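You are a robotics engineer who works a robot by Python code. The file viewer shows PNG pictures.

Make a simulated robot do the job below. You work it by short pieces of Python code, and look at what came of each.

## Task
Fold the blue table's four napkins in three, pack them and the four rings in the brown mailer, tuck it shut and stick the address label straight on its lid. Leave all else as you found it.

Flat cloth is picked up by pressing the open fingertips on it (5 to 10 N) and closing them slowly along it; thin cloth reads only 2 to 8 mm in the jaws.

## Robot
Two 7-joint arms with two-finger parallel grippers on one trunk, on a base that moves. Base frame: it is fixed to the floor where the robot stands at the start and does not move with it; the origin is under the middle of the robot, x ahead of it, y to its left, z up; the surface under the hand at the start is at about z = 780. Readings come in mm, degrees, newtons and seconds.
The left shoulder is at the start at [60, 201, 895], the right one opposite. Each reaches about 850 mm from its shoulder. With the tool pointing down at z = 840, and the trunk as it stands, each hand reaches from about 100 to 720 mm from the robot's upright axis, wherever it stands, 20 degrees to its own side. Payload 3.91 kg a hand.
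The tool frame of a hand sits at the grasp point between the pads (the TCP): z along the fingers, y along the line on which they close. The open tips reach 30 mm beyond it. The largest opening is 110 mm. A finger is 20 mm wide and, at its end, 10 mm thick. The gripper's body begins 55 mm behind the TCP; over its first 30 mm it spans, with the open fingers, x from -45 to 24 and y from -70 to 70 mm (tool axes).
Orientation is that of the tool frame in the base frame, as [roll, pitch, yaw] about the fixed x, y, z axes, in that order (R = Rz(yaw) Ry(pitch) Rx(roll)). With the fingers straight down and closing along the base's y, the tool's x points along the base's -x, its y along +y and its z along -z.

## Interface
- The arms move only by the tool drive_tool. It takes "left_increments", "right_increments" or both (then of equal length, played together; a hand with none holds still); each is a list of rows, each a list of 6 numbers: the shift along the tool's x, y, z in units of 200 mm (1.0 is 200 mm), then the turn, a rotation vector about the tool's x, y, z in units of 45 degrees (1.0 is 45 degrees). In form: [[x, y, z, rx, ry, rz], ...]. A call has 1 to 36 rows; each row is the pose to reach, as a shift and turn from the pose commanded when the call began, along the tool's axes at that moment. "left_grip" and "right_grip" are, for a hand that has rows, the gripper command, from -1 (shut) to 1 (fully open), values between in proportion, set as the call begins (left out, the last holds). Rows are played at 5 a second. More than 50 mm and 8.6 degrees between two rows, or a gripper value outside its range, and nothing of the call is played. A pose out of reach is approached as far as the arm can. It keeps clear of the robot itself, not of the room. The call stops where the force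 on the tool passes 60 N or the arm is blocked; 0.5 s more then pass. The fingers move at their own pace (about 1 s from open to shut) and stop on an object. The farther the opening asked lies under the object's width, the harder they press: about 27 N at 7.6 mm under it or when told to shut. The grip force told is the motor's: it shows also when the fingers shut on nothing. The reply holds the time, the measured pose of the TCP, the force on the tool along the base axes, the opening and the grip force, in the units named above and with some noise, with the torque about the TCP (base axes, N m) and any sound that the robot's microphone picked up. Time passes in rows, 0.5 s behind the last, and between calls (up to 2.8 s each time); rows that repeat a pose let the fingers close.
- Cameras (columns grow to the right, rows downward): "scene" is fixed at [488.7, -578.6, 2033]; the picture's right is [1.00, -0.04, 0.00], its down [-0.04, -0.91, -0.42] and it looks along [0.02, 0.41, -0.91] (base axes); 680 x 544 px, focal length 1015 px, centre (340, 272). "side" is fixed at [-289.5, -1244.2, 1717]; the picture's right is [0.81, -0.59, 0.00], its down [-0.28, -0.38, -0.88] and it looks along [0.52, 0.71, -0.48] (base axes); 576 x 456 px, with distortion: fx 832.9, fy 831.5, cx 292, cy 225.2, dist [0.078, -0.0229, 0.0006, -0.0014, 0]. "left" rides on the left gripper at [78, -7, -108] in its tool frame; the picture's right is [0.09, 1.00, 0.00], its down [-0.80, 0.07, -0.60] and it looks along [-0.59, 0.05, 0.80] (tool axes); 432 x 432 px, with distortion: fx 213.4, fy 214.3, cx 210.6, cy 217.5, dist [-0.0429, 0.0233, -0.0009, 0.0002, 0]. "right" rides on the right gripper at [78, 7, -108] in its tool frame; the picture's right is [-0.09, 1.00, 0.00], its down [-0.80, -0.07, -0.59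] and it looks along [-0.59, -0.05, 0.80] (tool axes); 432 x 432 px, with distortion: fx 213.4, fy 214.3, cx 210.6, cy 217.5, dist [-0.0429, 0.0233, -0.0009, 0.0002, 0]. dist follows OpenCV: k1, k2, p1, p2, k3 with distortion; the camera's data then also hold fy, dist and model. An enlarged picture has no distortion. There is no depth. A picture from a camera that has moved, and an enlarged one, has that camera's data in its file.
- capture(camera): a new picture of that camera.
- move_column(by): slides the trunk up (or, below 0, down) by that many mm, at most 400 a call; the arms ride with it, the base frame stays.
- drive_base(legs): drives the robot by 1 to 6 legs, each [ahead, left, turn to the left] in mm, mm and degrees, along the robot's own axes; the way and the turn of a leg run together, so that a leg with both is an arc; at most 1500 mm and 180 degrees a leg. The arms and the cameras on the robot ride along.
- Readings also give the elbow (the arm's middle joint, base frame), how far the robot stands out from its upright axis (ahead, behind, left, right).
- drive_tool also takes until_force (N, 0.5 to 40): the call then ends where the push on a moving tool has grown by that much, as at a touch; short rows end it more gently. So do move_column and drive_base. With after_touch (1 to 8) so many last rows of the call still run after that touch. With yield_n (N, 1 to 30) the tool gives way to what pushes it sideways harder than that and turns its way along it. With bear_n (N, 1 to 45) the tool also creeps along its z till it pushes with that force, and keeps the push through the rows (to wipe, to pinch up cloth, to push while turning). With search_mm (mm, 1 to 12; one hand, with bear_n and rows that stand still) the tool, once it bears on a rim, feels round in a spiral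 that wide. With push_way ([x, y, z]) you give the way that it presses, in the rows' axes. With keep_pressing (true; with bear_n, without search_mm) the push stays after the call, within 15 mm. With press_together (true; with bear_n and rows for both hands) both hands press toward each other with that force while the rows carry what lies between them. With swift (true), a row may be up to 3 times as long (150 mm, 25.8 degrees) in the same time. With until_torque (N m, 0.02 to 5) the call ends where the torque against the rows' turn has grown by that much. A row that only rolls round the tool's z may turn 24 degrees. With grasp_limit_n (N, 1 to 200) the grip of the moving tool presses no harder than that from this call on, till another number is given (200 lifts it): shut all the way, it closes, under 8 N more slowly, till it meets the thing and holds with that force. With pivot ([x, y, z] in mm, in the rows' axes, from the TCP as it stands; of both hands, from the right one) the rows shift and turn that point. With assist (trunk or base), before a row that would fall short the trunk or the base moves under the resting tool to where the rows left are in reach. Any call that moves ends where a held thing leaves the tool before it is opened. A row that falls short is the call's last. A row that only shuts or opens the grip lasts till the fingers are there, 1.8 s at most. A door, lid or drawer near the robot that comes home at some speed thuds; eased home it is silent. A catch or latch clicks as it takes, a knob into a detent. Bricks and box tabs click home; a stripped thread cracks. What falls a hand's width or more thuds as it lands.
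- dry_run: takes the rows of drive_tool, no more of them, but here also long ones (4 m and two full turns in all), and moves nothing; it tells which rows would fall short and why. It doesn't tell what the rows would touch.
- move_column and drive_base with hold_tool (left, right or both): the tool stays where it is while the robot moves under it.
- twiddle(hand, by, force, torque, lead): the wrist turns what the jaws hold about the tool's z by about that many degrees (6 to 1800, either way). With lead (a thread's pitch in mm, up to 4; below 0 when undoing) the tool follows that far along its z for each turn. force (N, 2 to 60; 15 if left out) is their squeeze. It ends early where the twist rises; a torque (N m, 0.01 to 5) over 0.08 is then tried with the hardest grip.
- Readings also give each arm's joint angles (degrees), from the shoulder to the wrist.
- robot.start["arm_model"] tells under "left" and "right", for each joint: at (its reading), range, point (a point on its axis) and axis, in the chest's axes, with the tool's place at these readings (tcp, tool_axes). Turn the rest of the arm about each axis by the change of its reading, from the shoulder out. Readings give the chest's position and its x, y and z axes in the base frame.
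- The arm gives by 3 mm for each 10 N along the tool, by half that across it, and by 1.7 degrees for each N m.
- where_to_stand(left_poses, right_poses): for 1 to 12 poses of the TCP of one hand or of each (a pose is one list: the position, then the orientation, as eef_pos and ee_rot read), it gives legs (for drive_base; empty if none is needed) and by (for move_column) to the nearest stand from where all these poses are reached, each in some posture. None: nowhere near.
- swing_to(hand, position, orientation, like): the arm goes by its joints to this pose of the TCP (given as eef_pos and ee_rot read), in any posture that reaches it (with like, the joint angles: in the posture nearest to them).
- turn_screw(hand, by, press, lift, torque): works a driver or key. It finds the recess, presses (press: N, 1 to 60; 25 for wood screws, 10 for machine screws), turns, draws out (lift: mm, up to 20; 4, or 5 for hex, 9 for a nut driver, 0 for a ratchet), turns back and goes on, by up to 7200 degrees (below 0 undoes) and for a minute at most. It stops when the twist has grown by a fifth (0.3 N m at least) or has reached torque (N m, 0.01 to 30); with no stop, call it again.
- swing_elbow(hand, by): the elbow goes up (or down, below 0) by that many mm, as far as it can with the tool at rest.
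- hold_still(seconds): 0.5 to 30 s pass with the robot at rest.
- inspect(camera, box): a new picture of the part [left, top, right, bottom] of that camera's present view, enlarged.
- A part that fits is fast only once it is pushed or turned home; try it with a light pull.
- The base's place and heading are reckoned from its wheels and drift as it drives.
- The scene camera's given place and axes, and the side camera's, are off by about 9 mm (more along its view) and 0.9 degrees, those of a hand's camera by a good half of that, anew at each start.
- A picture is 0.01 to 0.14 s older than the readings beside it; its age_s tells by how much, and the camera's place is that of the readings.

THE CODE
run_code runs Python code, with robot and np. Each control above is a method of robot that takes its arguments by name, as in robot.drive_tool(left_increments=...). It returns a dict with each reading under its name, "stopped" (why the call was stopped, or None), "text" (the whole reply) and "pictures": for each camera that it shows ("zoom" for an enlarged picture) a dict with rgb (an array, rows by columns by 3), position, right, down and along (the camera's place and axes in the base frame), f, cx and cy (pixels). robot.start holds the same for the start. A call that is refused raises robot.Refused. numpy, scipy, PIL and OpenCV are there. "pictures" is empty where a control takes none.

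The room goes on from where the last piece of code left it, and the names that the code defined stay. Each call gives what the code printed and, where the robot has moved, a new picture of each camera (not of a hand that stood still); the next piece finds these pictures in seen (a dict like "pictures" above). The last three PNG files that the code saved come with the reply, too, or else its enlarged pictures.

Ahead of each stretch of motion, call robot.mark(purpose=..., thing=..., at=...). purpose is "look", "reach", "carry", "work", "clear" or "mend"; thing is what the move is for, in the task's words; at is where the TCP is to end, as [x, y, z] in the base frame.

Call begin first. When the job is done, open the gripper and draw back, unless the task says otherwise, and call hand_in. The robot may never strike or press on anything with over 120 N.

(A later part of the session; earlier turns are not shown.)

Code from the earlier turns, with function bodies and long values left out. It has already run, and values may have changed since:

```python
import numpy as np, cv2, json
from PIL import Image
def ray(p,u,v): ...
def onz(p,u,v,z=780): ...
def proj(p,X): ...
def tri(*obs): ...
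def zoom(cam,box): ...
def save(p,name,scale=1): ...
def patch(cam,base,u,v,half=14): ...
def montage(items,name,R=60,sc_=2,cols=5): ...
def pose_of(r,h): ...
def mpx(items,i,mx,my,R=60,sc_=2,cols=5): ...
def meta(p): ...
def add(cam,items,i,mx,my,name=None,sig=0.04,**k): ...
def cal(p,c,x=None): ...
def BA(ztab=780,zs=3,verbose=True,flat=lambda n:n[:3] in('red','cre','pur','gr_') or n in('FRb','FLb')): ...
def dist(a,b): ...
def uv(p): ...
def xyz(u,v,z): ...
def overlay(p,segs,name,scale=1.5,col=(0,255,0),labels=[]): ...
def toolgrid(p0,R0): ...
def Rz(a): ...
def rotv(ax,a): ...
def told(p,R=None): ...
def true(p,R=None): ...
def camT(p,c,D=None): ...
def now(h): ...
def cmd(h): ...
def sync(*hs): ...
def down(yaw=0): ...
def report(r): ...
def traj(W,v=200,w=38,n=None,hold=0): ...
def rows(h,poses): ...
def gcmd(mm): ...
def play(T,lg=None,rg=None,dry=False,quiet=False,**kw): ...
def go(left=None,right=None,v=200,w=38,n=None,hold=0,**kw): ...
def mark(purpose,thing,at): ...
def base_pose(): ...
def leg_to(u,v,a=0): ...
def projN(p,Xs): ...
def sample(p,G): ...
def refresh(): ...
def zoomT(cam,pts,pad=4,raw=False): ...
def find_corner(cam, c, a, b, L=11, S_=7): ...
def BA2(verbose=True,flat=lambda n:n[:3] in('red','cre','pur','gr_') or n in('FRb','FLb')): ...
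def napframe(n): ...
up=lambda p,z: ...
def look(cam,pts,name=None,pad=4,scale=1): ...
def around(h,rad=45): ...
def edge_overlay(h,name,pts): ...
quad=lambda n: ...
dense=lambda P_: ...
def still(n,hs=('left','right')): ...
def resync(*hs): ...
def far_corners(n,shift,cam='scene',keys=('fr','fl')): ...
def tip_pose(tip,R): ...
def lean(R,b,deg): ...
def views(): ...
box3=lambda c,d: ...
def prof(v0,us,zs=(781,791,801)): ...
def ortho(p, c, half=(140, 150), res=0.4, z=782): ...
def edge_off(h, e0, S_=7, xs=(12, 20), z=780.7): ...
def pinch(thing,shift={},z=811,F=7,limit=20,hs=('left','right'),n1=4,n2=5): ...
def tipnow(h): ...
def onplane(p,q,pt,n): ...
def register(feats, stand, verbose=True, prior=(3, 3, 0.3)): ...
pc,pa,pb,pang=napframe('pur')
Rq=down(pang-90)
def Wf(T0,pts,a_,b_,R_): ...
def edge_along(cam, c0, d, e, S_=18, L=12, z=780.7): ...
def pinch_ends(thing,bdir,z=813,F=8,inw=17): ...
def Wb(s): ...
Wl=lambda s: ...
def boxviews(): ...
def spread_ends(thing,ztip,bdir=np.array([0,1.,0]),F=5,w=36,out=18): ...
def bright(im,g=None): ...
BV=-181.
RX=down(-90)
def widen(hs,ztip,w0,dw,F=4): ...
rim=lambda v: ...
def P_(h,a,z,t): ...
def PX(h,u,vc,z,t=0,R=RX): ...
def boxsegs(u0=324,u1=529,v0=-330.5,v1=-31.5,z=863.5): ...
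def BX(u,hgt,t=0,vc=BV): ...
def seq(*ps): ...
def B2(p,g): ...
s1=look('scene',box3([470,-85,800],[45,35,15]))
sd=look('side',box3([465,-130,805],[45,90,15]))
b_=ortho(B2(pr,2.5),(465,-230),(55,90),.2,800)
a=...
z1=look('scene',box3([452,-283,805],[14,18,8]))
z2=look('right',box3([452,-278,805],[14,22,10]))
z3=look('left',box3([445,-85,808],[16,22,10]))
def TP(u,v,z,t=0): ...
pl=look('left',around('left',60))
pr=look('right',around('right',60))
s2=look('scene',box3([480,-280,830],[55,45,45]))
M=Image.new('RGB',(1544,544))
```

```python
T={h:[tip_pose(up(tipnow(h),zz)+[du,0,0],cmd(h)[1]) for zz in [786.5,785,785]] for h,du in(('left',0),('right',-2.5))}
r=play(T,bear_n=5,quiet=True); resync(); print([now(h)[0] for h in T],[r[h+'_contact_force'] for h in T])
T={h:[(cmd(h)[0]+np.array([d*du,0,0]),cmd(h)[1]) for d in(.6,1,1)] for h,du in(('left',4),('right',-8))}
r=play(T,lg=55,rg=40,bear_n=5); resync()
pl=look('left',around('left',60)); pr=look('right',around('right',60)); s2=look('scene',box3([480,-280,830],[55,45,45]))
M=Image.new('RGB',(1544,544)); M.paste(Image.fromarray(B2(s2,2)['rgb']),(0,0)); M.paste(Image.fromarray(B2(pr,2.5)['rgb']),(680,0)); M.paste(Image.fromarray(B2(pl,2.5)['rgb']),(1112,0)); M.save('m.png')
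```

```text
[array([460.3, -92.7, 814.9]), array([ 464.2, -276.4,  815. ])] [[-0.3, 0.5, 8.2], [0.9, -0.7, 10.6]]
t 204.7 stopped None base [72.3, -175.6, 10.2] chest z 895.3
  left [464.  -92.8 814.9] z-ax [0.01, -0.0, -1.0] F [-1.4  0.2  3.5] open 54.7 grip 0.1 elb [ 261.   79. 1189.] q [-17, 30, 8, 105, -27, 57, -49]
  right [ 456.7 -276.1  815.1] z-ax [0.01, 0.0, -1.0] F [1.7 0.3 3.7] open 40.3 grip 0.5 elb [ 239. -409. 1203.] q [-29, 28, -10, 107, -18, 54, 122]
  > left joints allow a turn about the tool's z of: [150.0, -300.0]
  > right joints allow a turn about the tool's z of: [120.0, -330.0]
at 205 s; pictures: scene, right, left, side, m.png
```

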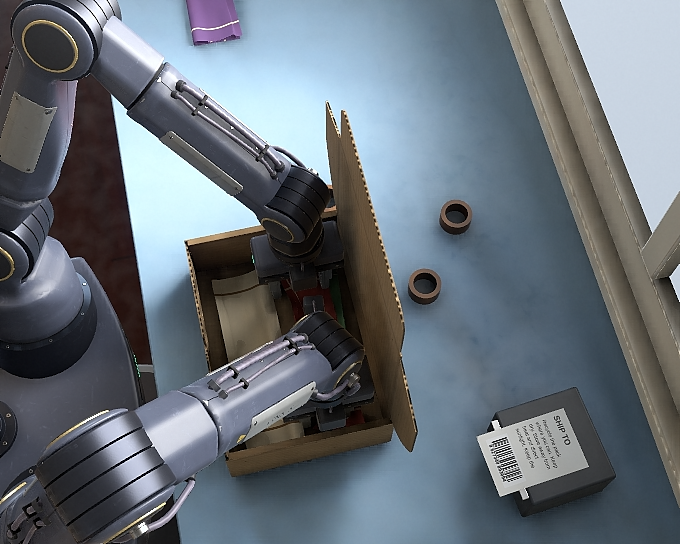

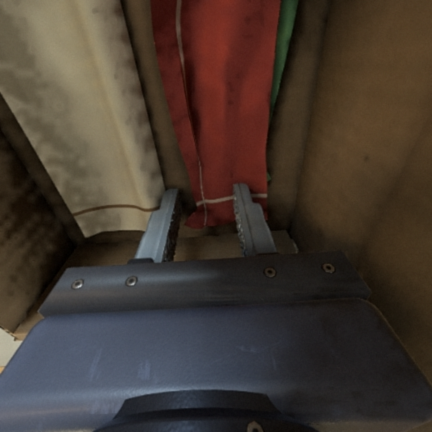

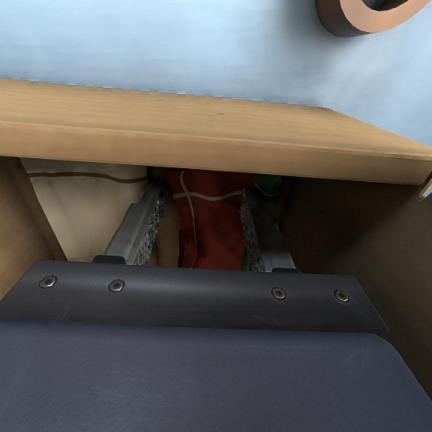

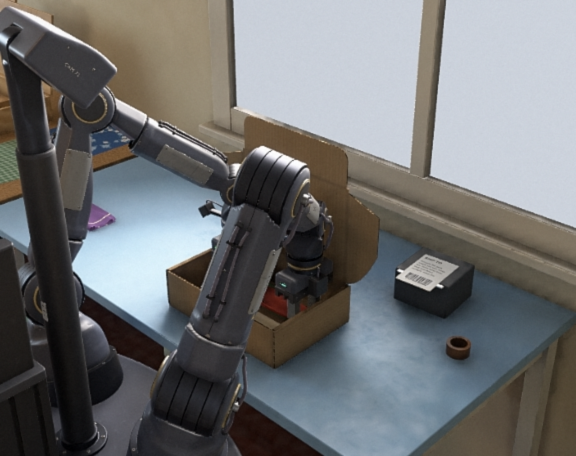

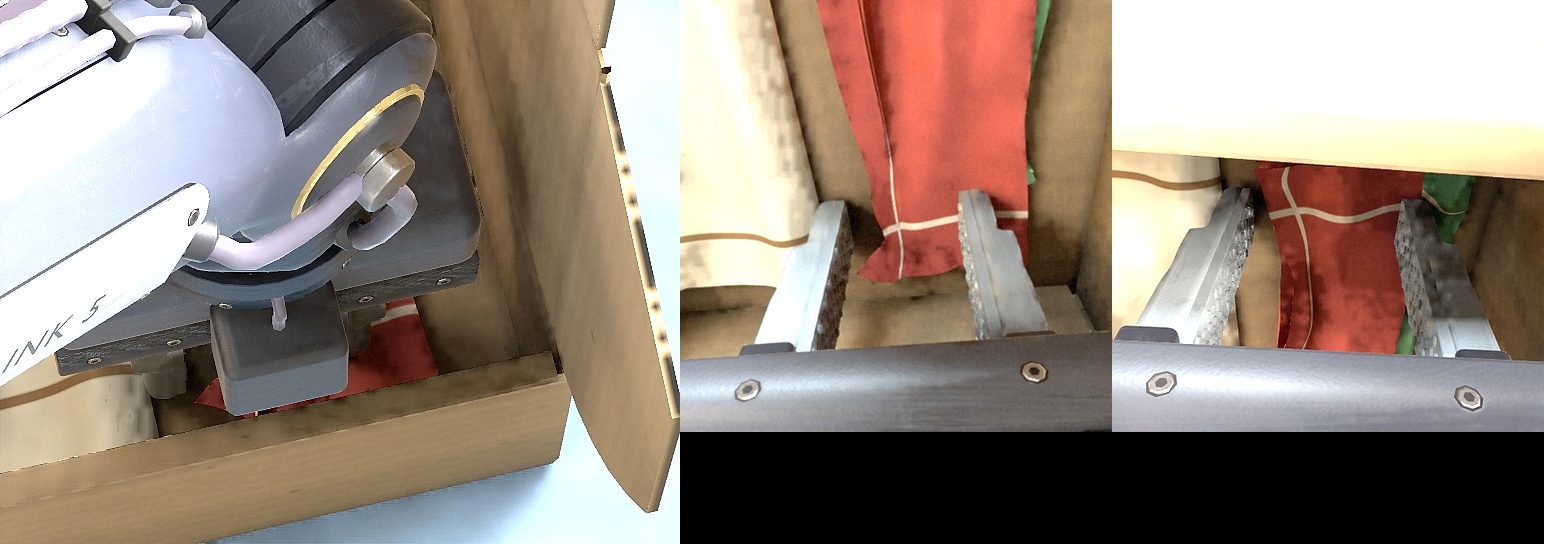

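```python
mark('clear','red napkin',[440,-88,920])
S2={'left':93,'right':-93}
T=traj({h:[tip_pose(up(tipnow(h),812),RX),PX(h,440,BV,890)] for h in S2},v=170)
r=play(T,quiet=True)
pr=look('right',box3([465,-240,795],[50,70,10])); pl=look('left',box3([465,-100,795],[50,45,10]))
a=ortho(B2(pl,2.5),(465,-100),(55,50),.25,790); b_=ortho(B2(pr,2.5),(465,-235),(55,85),.25,790); M=Image.new('RGB',(440,1080)); M.paste(a,(0,0)); M.paste(b_,(0,400)); M.save('o.png')
mark('reach','purple napkin',[430,443,920])
r=robot.drive_base(legs=[leg_to(30,350,0)]); report(r); sync(); print(base_pose())
p=look('scene',box3([425,-185,800],[105,150,20])); save(B2(p,1.6),'scene.png',1.5)
```

```text
t 209.7 stopped None base [-31.3, 358.6, 9.9] chest z 895.3
  left [429.5 447.4 919.1] z-ax [0.0, -0.0, -1.0] F [ 0.2  0.2 -0.8] open 54.9 grip 0.0 elb [ 193.  636. 1209.] q [-20, 18, 11, 99, -22, 74, -51]
  right [426.9 261.2 918.8] z-ax [-0.0, -0.0, -1.0] F [0.3 0.1 0. ] open 40.0 grip 0.0 elb [ 174.  102. 1218.] q [-34, 18, -8, 100, -16, 73, 123]
[ 34.2 361.7  -0.3]
at 210 s; pictures: scene, right, left, side, o.png, scene.png
```

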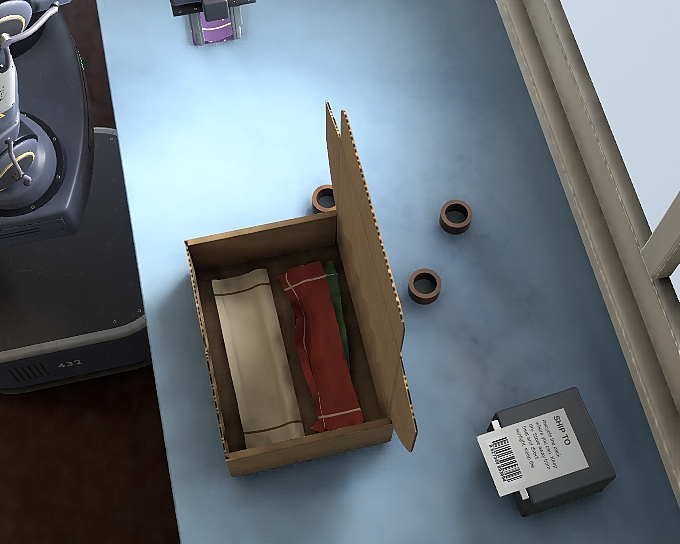

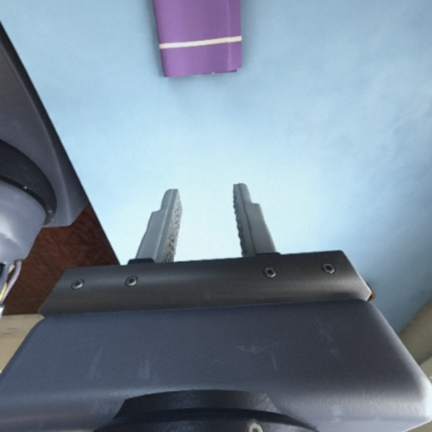

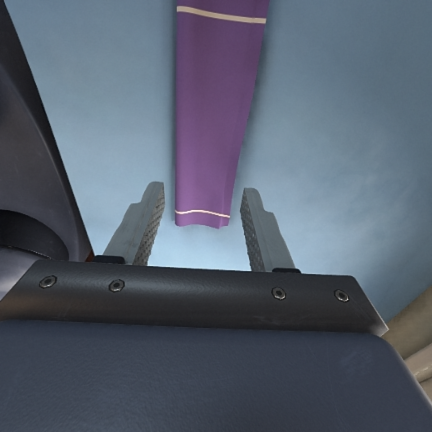

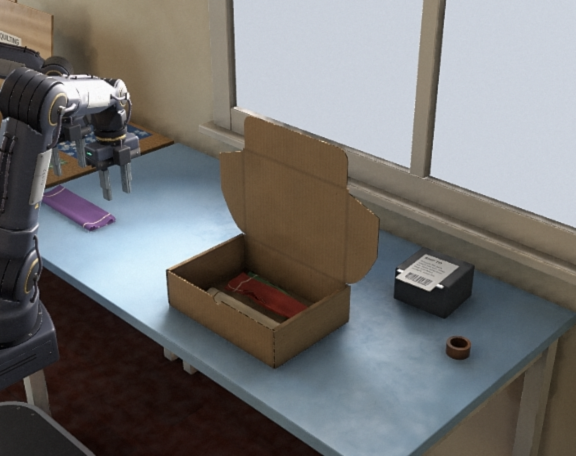

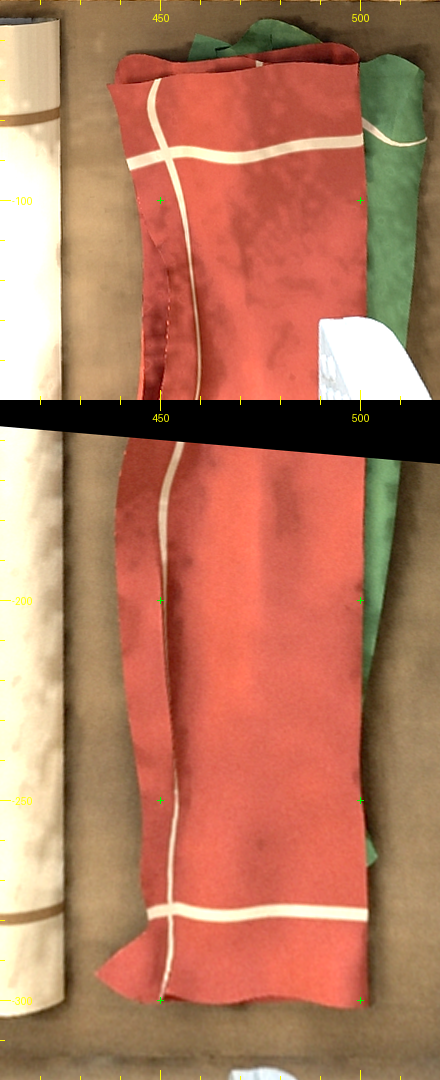

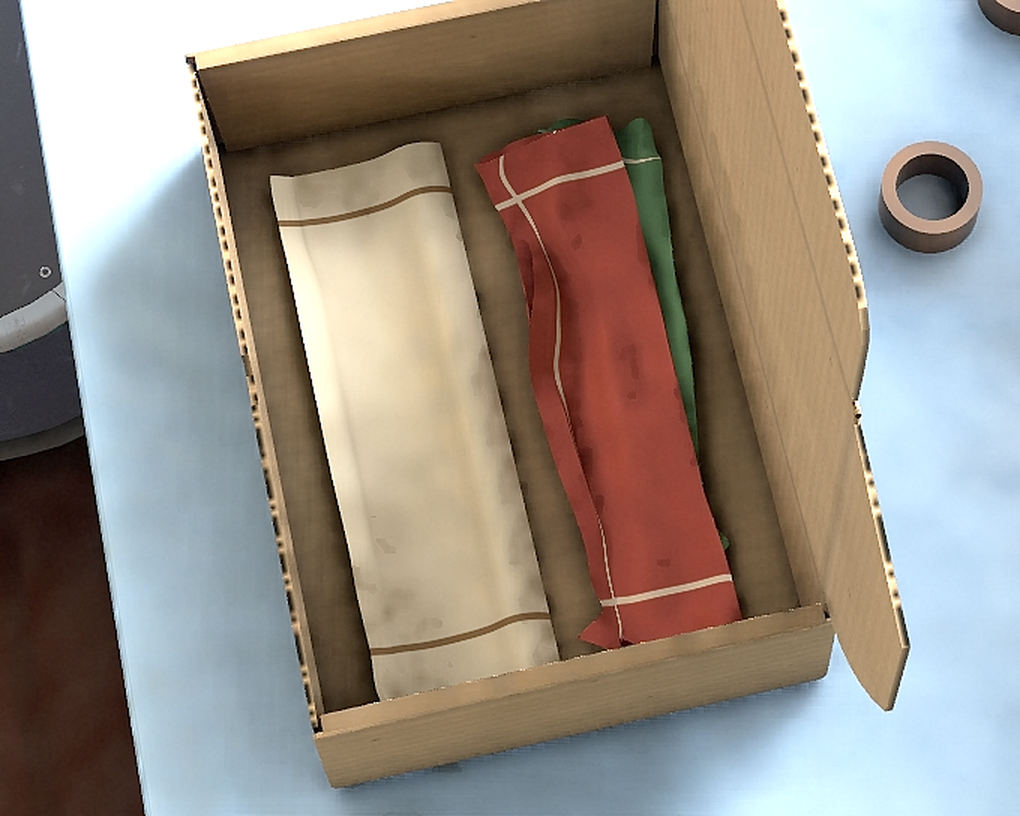

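```python
bx=box3([455,355,788],[22,24,8])
q1=look('right',bx); q2=look('left',bx); q3=look('side',bx); q4=look('left',box3([455,552,788],[22,24,8])); q5=look('scene',bx)
M=Image.new('RGB',(1440,1000))
for p,o in((q1,(0,0)),(q2,(432,0)),(q3,(864,0)),(q4,(0,456)),(q5,(440,456))): M.paste(Image.fromarray(B2(p,1.3)['rgb']),o)
M.save('m.png'); print(pa,pb,Rq)
```

```text
[ 1. -0.  0.] [0. 1. 0.] [[ 0.  1.  0.]
 [ 1. -0.  0.]
 [ 0.  0. -1.]]
at 210 s; pictures: m.png
```

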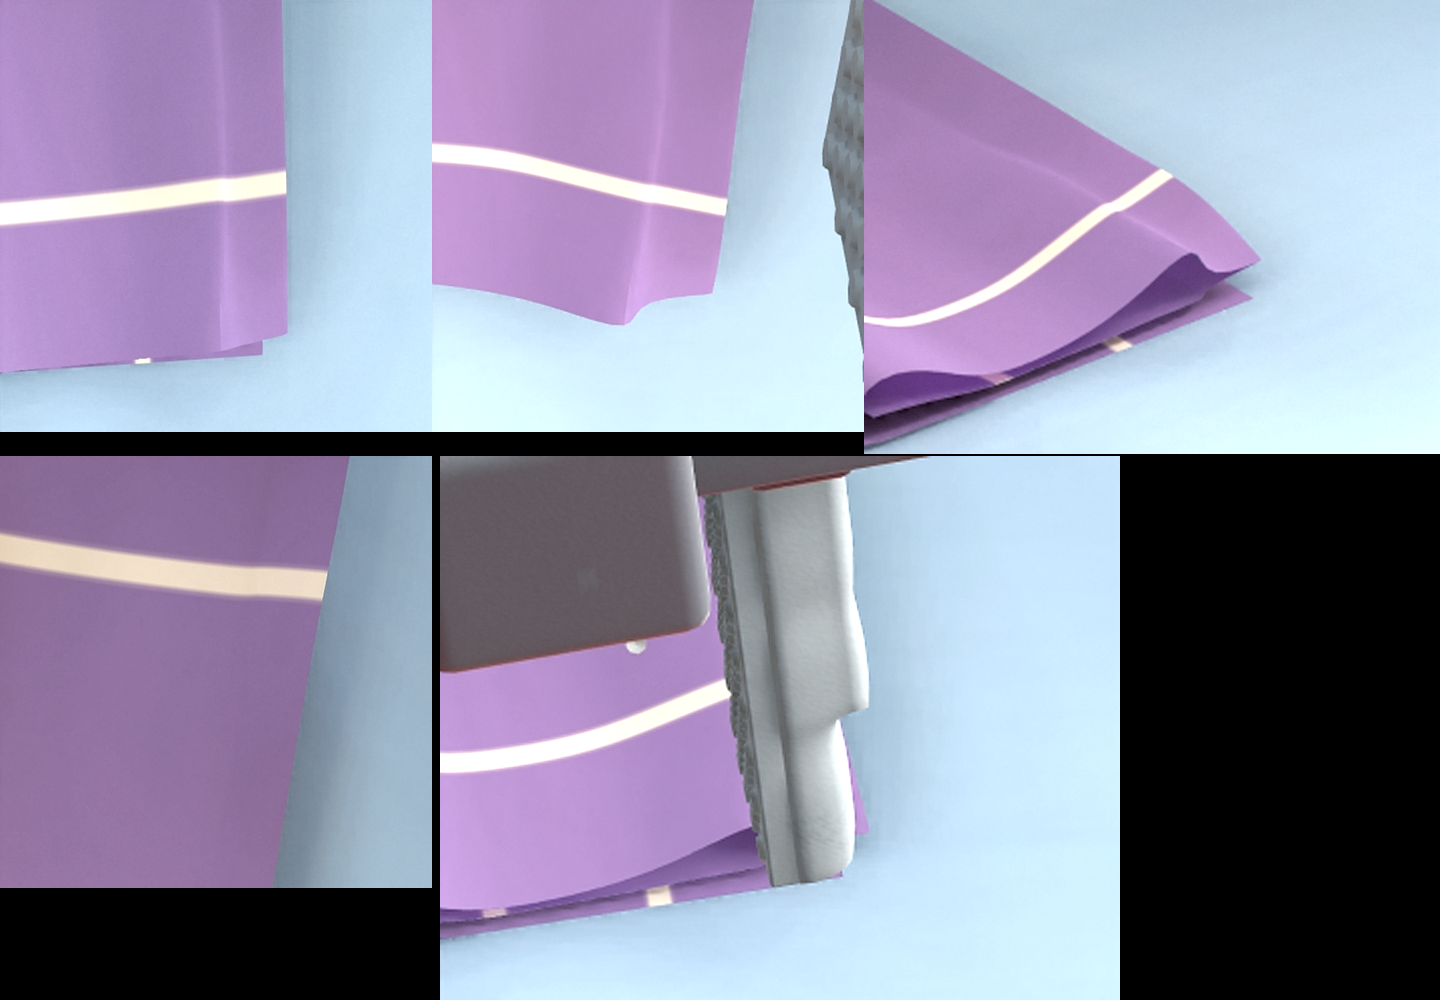

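```python
print('rim',tri((q1,286,182),(q2,726-432,208)), tri((q1,286,182),(q2,726-432,208),(q3,1168-864,172)))
print('crease',tri((q1,226,189),(q2,650-432,195)))
print('corner',tri((q1,287,333),(q2,713-432,293)))
print('bottom corner',onz(q1,262,354,780.7),onz(q3,1252-864,298,780.7))
print('mid stripe',tri((q1,100,205),(q2,530-432,163)))
for z in(786,789,792): print(z,'left rim',onz(q4,325,587-456,z),'crease',onz(q4,255,580-456,z))
q6=look('side',box3([455,555,788],[30,30,8]),'side.png',scale=1.5)
```

```text
rim (array([466.8, 360.6, 791.4]), [0.2, 0.2]) (array([465.6, 361.3, 791.5]), [1.2, 1.4, 2.5])
crease (array([456.3, 360.7, 789.5]), [0.0, 0.0])
corner (array([468. , 338.9, 783.3]), [0.3, 0.3])
bottom corner [463.1 335.9 780.7] [458.6 335.1 780.7]
mid stripe (array([436.7, 361.1, 784.1]), [2.6, 2.6])
786 left rim [473.2 558.8 786. ] crease [463.1 558.8 786. ]
789 left rim [472.7 558.4 789. ] crease [462.6 558.4 789. ]
792 left rim [472.1 558.  792. ] crease [462.2 558.1 792. ]
at 210 s; pictures: side.png
```

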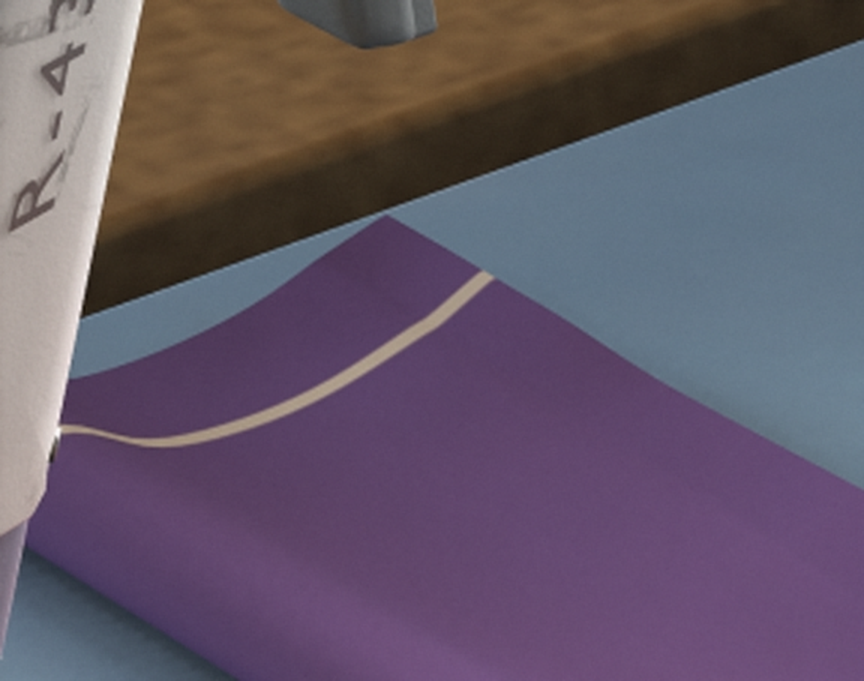

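```python
print(tri((q4,325,587-456),(q6,490/1.5,275/1.5)))
pang=-1.57; pa=Rz(pang)@np.array([1.,0,0]); pb=Rz(pang)@np.array([0,1.,0]); Rq=down(-90+pang)
KP={'left':np.array([462.0,552,0]),'right':np.array([457.0,366,0])}
def PP(h,a,z,t): return tip_pose(KP[h]+a*pa+[0,0,z],lean(Rq,pb,t))
W={h:[PP(h,24,835,27),PP(h,9,805,30),PP(h,1,791.5,30)] for h in KP}
go(**W,dry=True)
mark('reach','purple napkin',W['left'][-1][0])
r=go(**W,v=120,lg=26,rg=26)
look('left',around('left',50),'left.png',scale=1.5); look('right',around('right',50),'right.png',scale=1.5)
```

```text
(array([469.8, 559.3, 791.3]), [2.7, 2.7])
7 rows: every row is in reach
t 212.0 stopped None base [-31.4, 358.6, 9.9] chest z 895.4
  left [478.7 552.  818.2] z-ax [-0.5, 0.01, -0.87] F [ 1.4 -0.3  0.6] open 27.4 grip 0.1 elb [ 315.  640. 1137.] q [-2, 41, 5, 80, -17, 92, -74]
  right [473.1 366.3 817.8] z-ax [-0.5, 0.01, -0.87] F [ 0.6 -0.   1.6] open 26.0 grip 0.1 elb [ 333.  212. 1125.] q [-28, 54, -5, 70, 0, 91, 121]
  > left joints allow a turn about the tool's z of: [130.0, -310.0]
  > right joints allow a turn about the tool's z of: [90.0, -330.0]
at 212 s; pictures: scene, right, left, side, left.png, right.png
```

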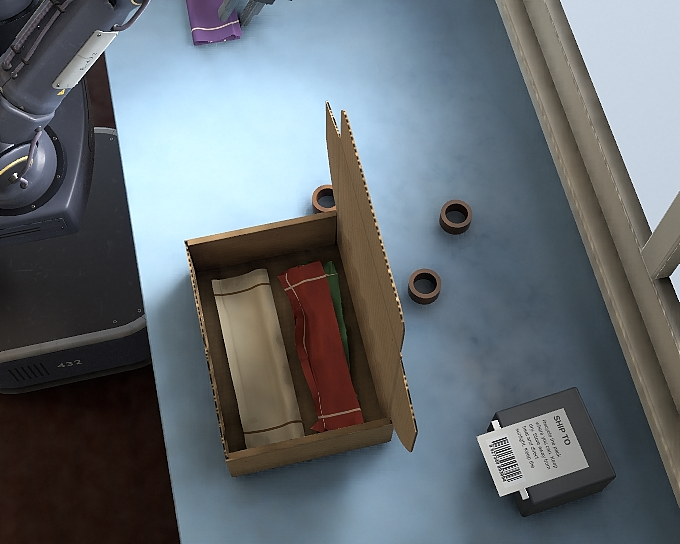

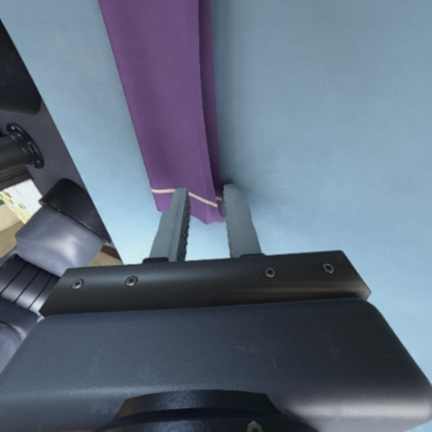

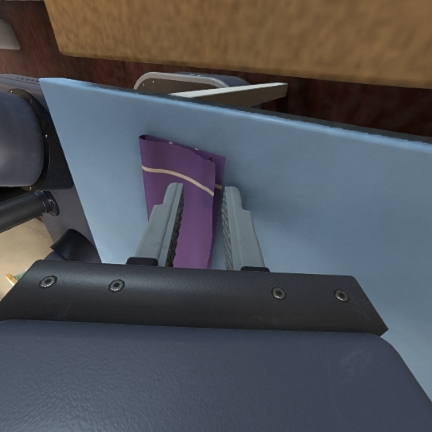

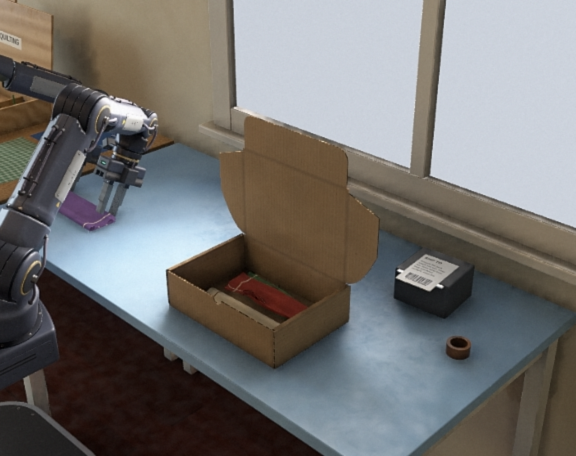

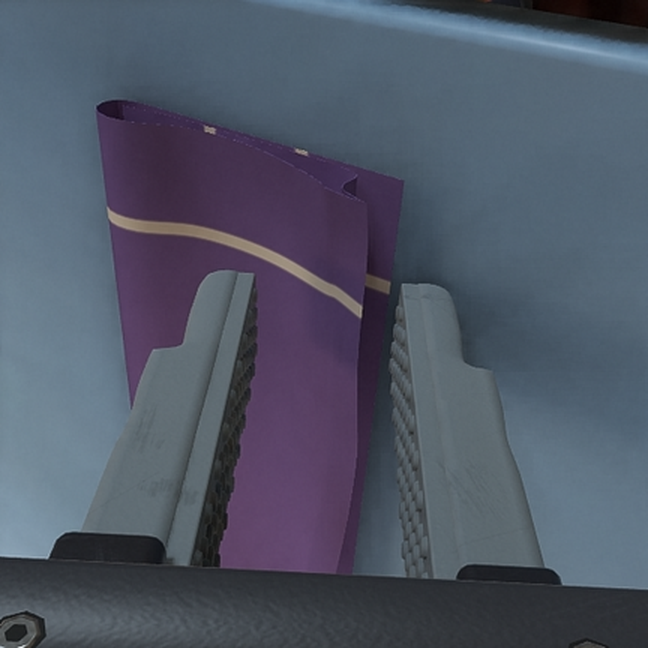

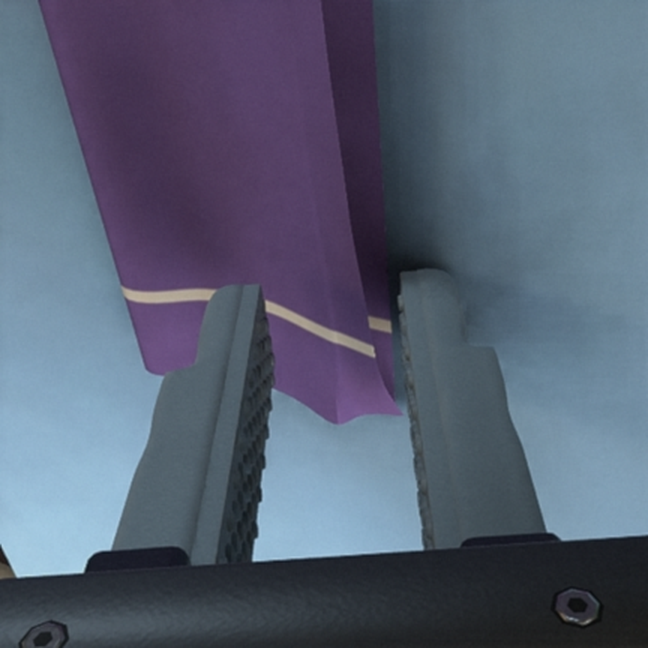

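```python
mark('work','purple napkin',PP('left',0,785.3,28)[0])
T={h:[PP(h,.5,789.5,29),PP(h,0,786.5,28)]+[PP(h,0,785.2,28)]*3 for h in KP}
r=play(T,lg=0,rg=0)
look('left',around('left',50),'left.png',scale=1.5); look('right',around('right',50),'right.png',scale=1.5)
```

```text
t 213.5 stopped None base [-31.4, 358.7, 9.9] chest z 895.3
  left [476.4 552.6 812.3] z-ax [-0.47, 0.01, -0.88] F [1.5 0.5 2. ] open 1.8 grip 26.9 elb [ 310.  642. 1141.] q [-2, 40, 5, 82, -18, 89, -74]
  right [471.  366.4 812. ] z-ax [-0.47, 0.01, -0.88] F [0.4 0.3 0.6] open 2.0 grip 18.7 elb [ 328.  211. 1129.] q [-29, 54, -5, 72, 0, 88, 121]
  > left joints allow a turn about the tool's z of: [130.0, -310.0]
  > right joints allow a turn about the tool's z of: [90.0, -330.0]
at 213 s; pictures: scene, right, left, side, left.png, right.png
```

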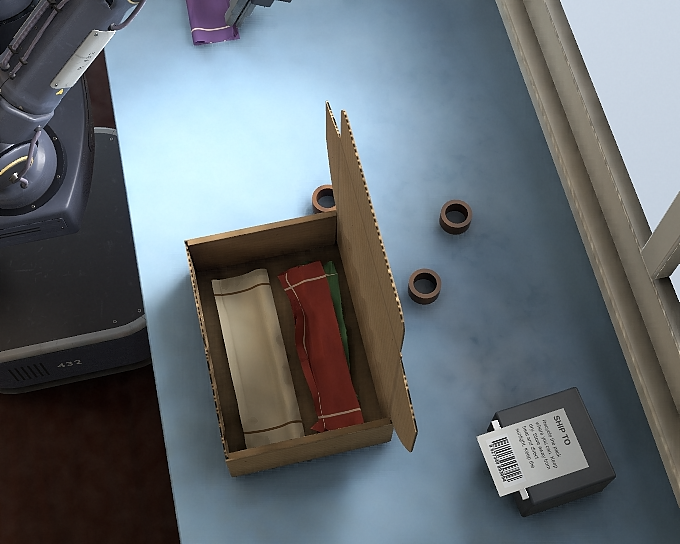

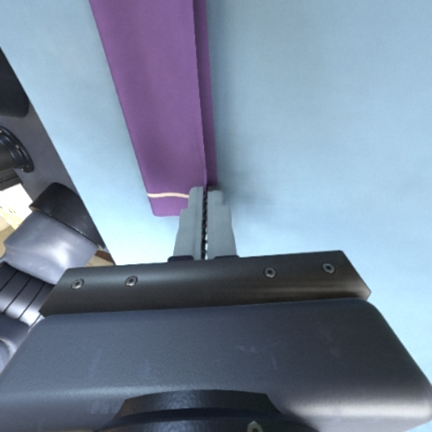

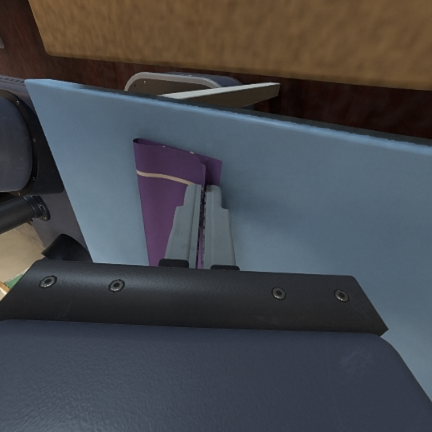

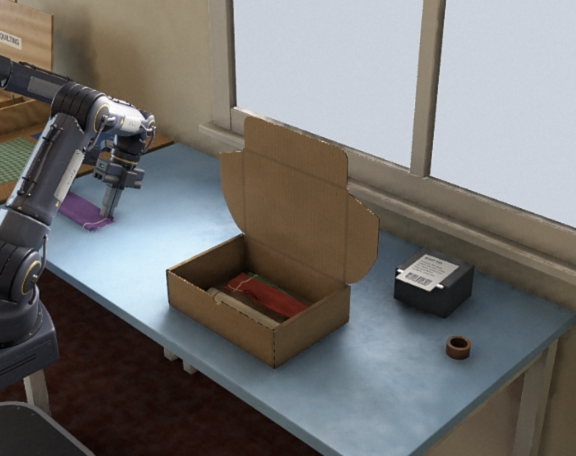

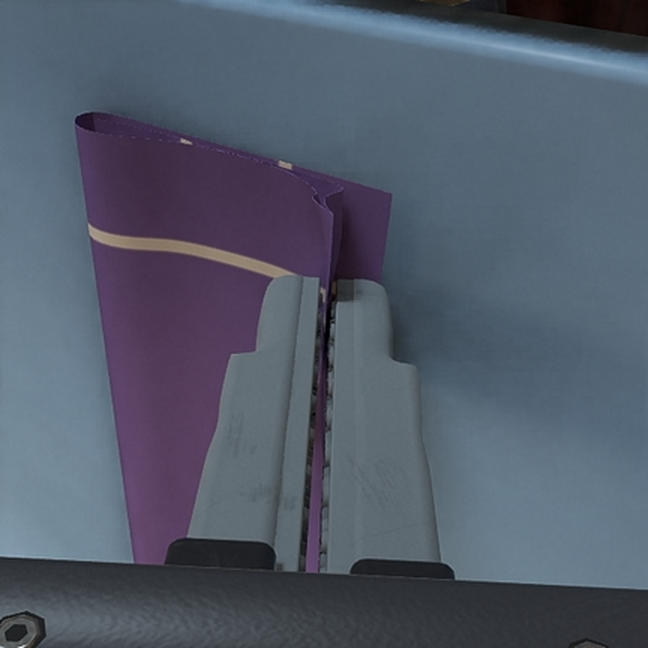

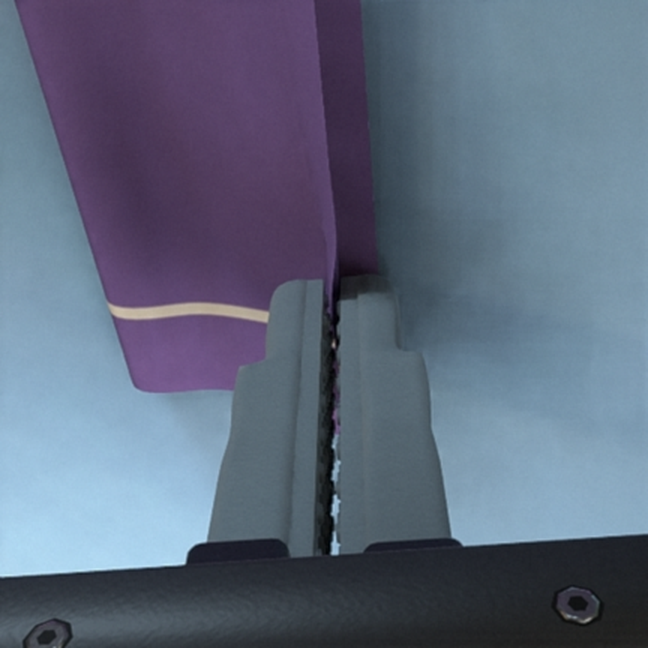

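```python
b=base_pose(); print(b); vc=b[1]
S2={'left':93.05,'right':-93.05}
mark('carry','purple napkin',PX('left',415,vc,1035)[0])
r=go(**{h:[PP(h,-14,850,19),PP(h,-32,945,8),PX(h,415,vc,1035)] for h in KP},v=140)
ps=look('side',box3([415,vc,960],[70,140,100]),'side.png',scale=1.5)
look('left',around('left',120),'left.png',scale=1.5)
```

```text
[ 34.1 361.8  -0.3]
t 216.6 stopped None base [-31.4, 358.6, 9.9] chest z 895.3
  left [ 414.3  455.3 1065.6] z-ax [-0.0, -0.0, -1.0] F [ 0.1  0.7 -0.8] open 2.0 grip 16.2 elb [ 170.  643. 1214.] q [-23, 14, 16, 78, -20, 101, -52]
  right [ 414.7  269.3 1065.3] z-ax [-0.0, 0.0, -1.0] F [0.4 0.1 0.1] open 2.0 grip 16.4 elb [ 154.  103. 1223.] q [-43, 15, -9, 77, -14, 99, 123]
  > left joints allow a turn about the tool's z of: [120.0, -230.0]
  > right joints allow a turn about the tool's z of: [50.0, -300.0]
at 218 s; pictures: scene, right, left, side, side.png, left.png
```

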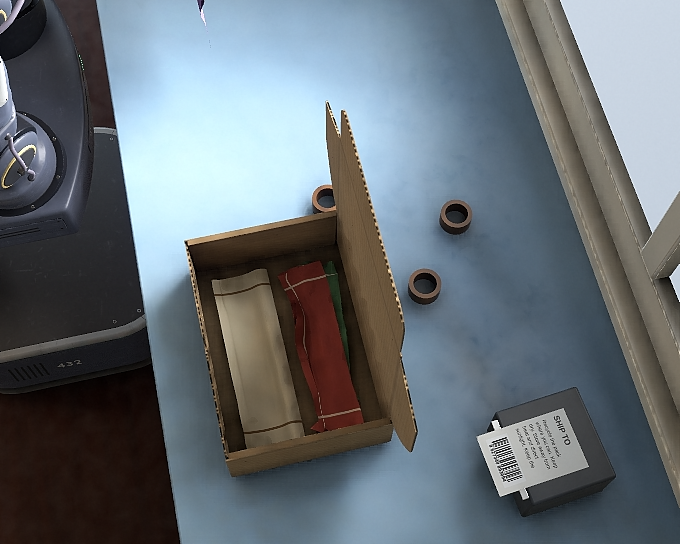

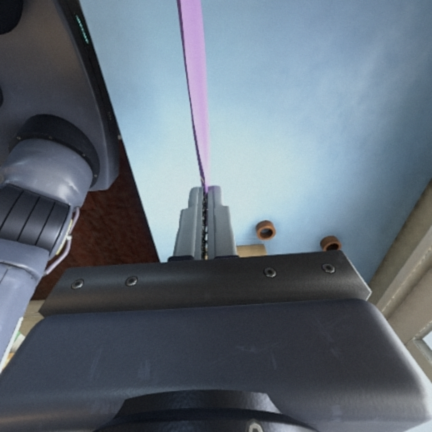

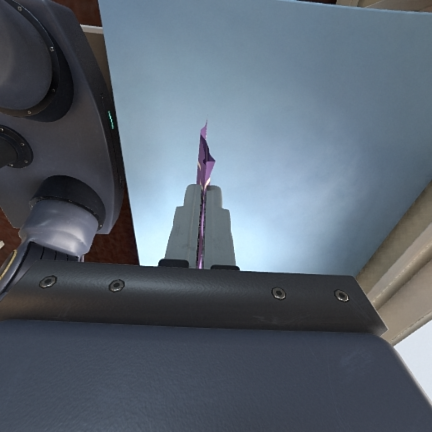

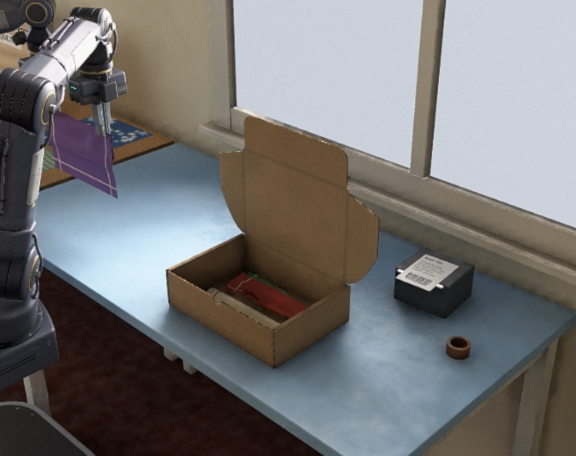

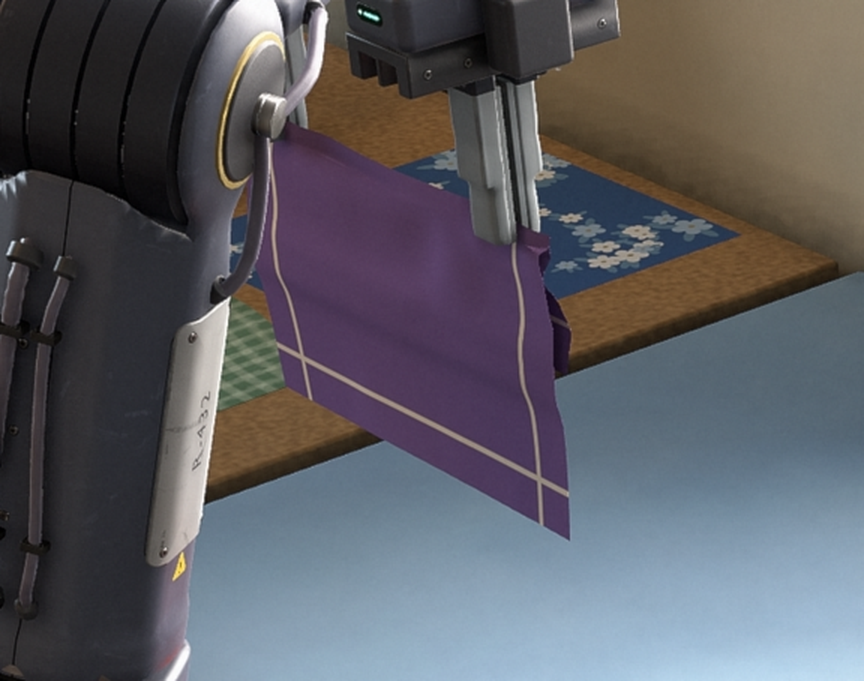

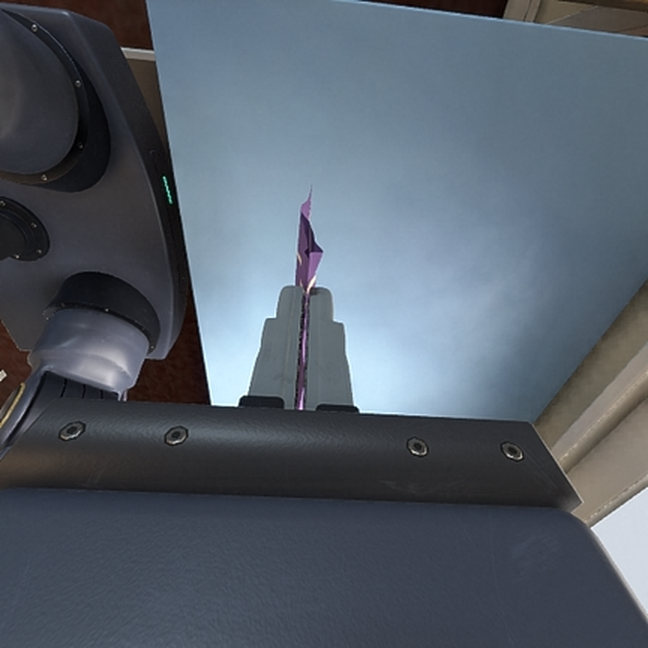

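```python
c=onplane(ps,(570/1.5,540/1.5),np.array([0,240,0.]),np.array([0,1.,0])); c2=onplane(ps,(515/1.5,243/1.5),np.array([0,260,0.]),np.array([0,1.,0])); print(c,c2)
assert c[2]>872
mark('carry','purple napkin',[421,BV+93,1065])
r=robot.drive_base(legs=[leg_to(40,BV,0)]); report(r); sync(); print(base_pose())
pl=look('left',box3([425,-60,863],[115,50,5])); overlay(pl,boxsegs(),'left.png')
pr=look('right',box3([425,-300,863],[115,50,5])); overlay(pr,boxsegs(),'right.png')
psn=look('scene',box3([420,-290,900],[50,50,60]),'scene.png',scale=1.2)
```

```text
[408.2 240.  892. ] [ 409.7  260.  1034.4]
t 220.8 stopped None base [71.6, -164.6, 10.6] chest z 895.3
  left [ 423.6  -74.7 1065. ] z-ax [-0.0, -0.0, -1.0] F [ 0.2  0.7 -0.8] open 2.0 grip 15.9 elb [ 177.  110. 1214.] q [-23, 14, 16, 78, -20, 100, -52]
  right [ 426.3 -260.9 1065.2] z-ax [-0.0, -0.0, -1.0] F [0.7 0.6 0.4] open 2.0 grip 16.1 elb [ 168. -431. 1223.] q [-43, 15, -9, 77, -14, 99, 123]
[  43.1 -171.5    0.4]
at 221 s; pictures: scene, right, left, side, left.png, right.png, scene.png
```

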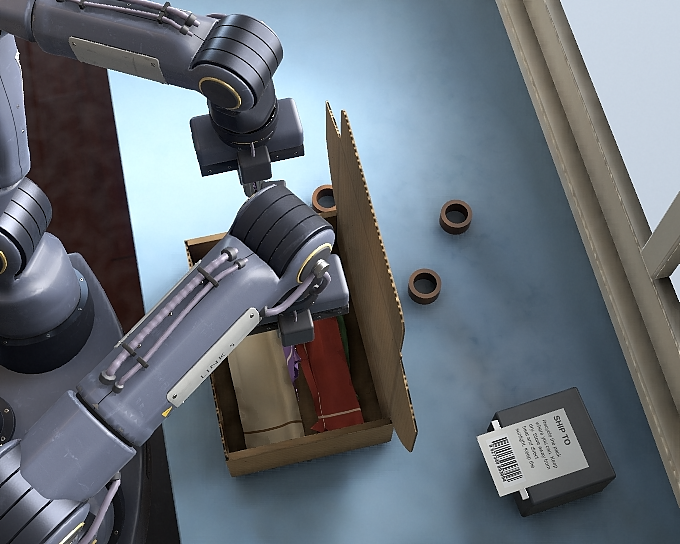

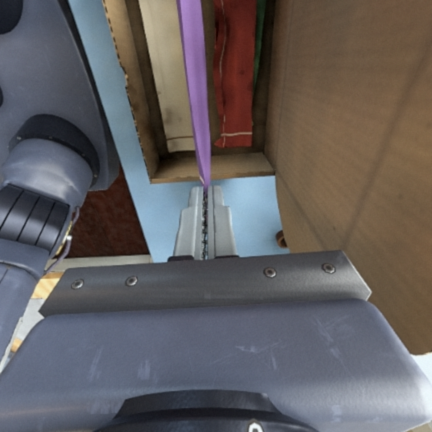

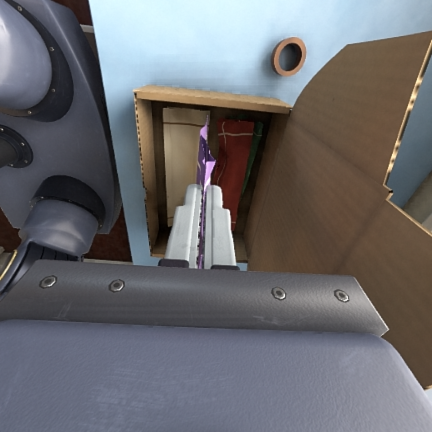

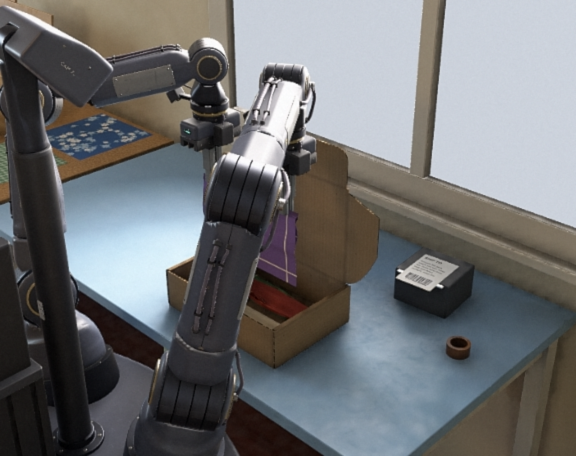

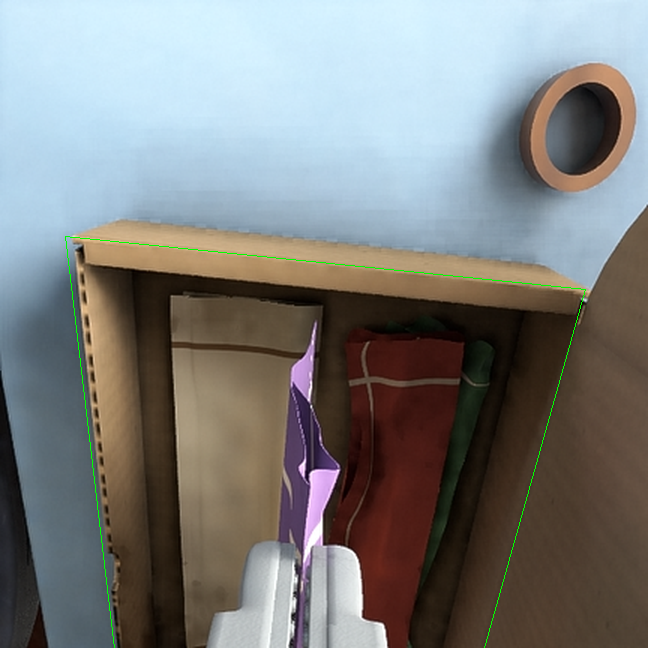

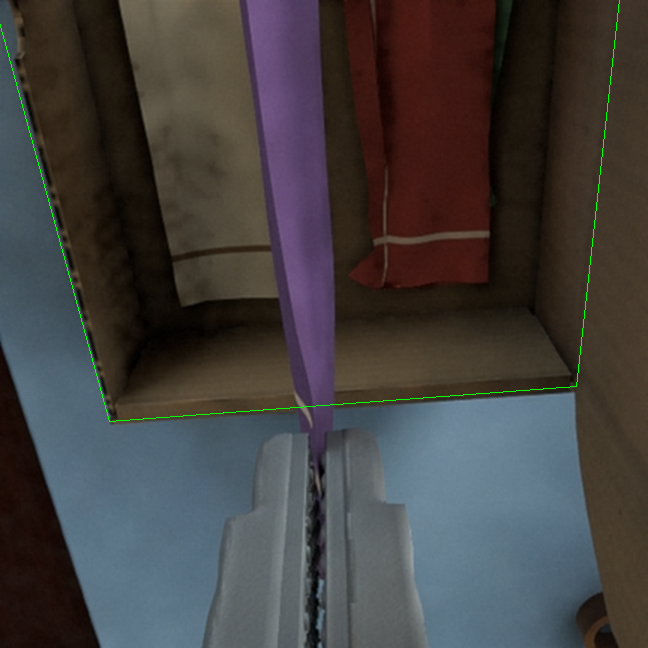

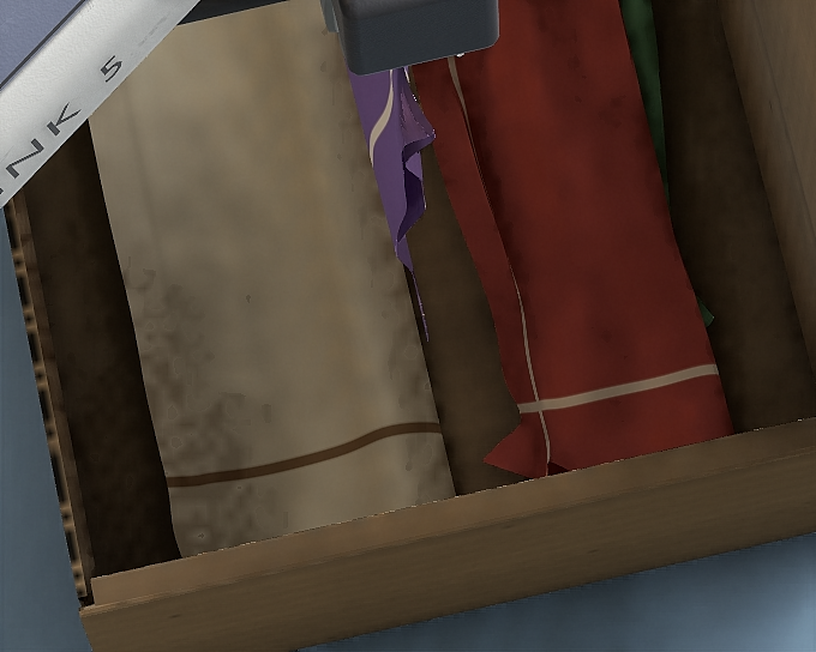

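```python
S=5.5; VC=BV-1.5
mark('carry','purple napkin',BX(357,S+76,0,VC)['left'][0])
r=go(**seq(BX(433,S+215,0,VC),BX(437,S+160,0,VC),BX(422,S+144,0,VC),BX(397,S+125,0,VC),BX(357,S+76,0,VC)),v=90)
pl=look('left',around('left',100)); pr=look('right',around('right',100)); save(B2(pl,1.6),'left.png',1.5); save(B2(pr,1.8),'right.png',1.5)
```

```text
t 224.3 stopped None base [71.6, -164.7, 10.6] chest z 895.3
  left [357.3 -90.3 894.9] z-ax [-0.0, -0.0, -1.0] F [ 0.1  0.2 -0.7] open 2.0 grip 16.2 elb [ 158.  120. 1215.] q [-21, 11, 16, 115, -20, 68, -43]
  right [ 357.3 -276.2  895.1] z-ax [-0.0, -0.0, -1.0] F [0.4 0.  0.1] open 2.0 grip 16.4 elb [ 137. -462. 1220.] q [-41, 8, -9, 117, -17, 68, 130]
  > left joints allow a turn about the tool's z of: [130.0, -220.0]
  > right joints allow a turn about the tool's z of: [40.0, -300.0]
at 224 s; pictures: scene, right, left, side, left.png, right.png
```

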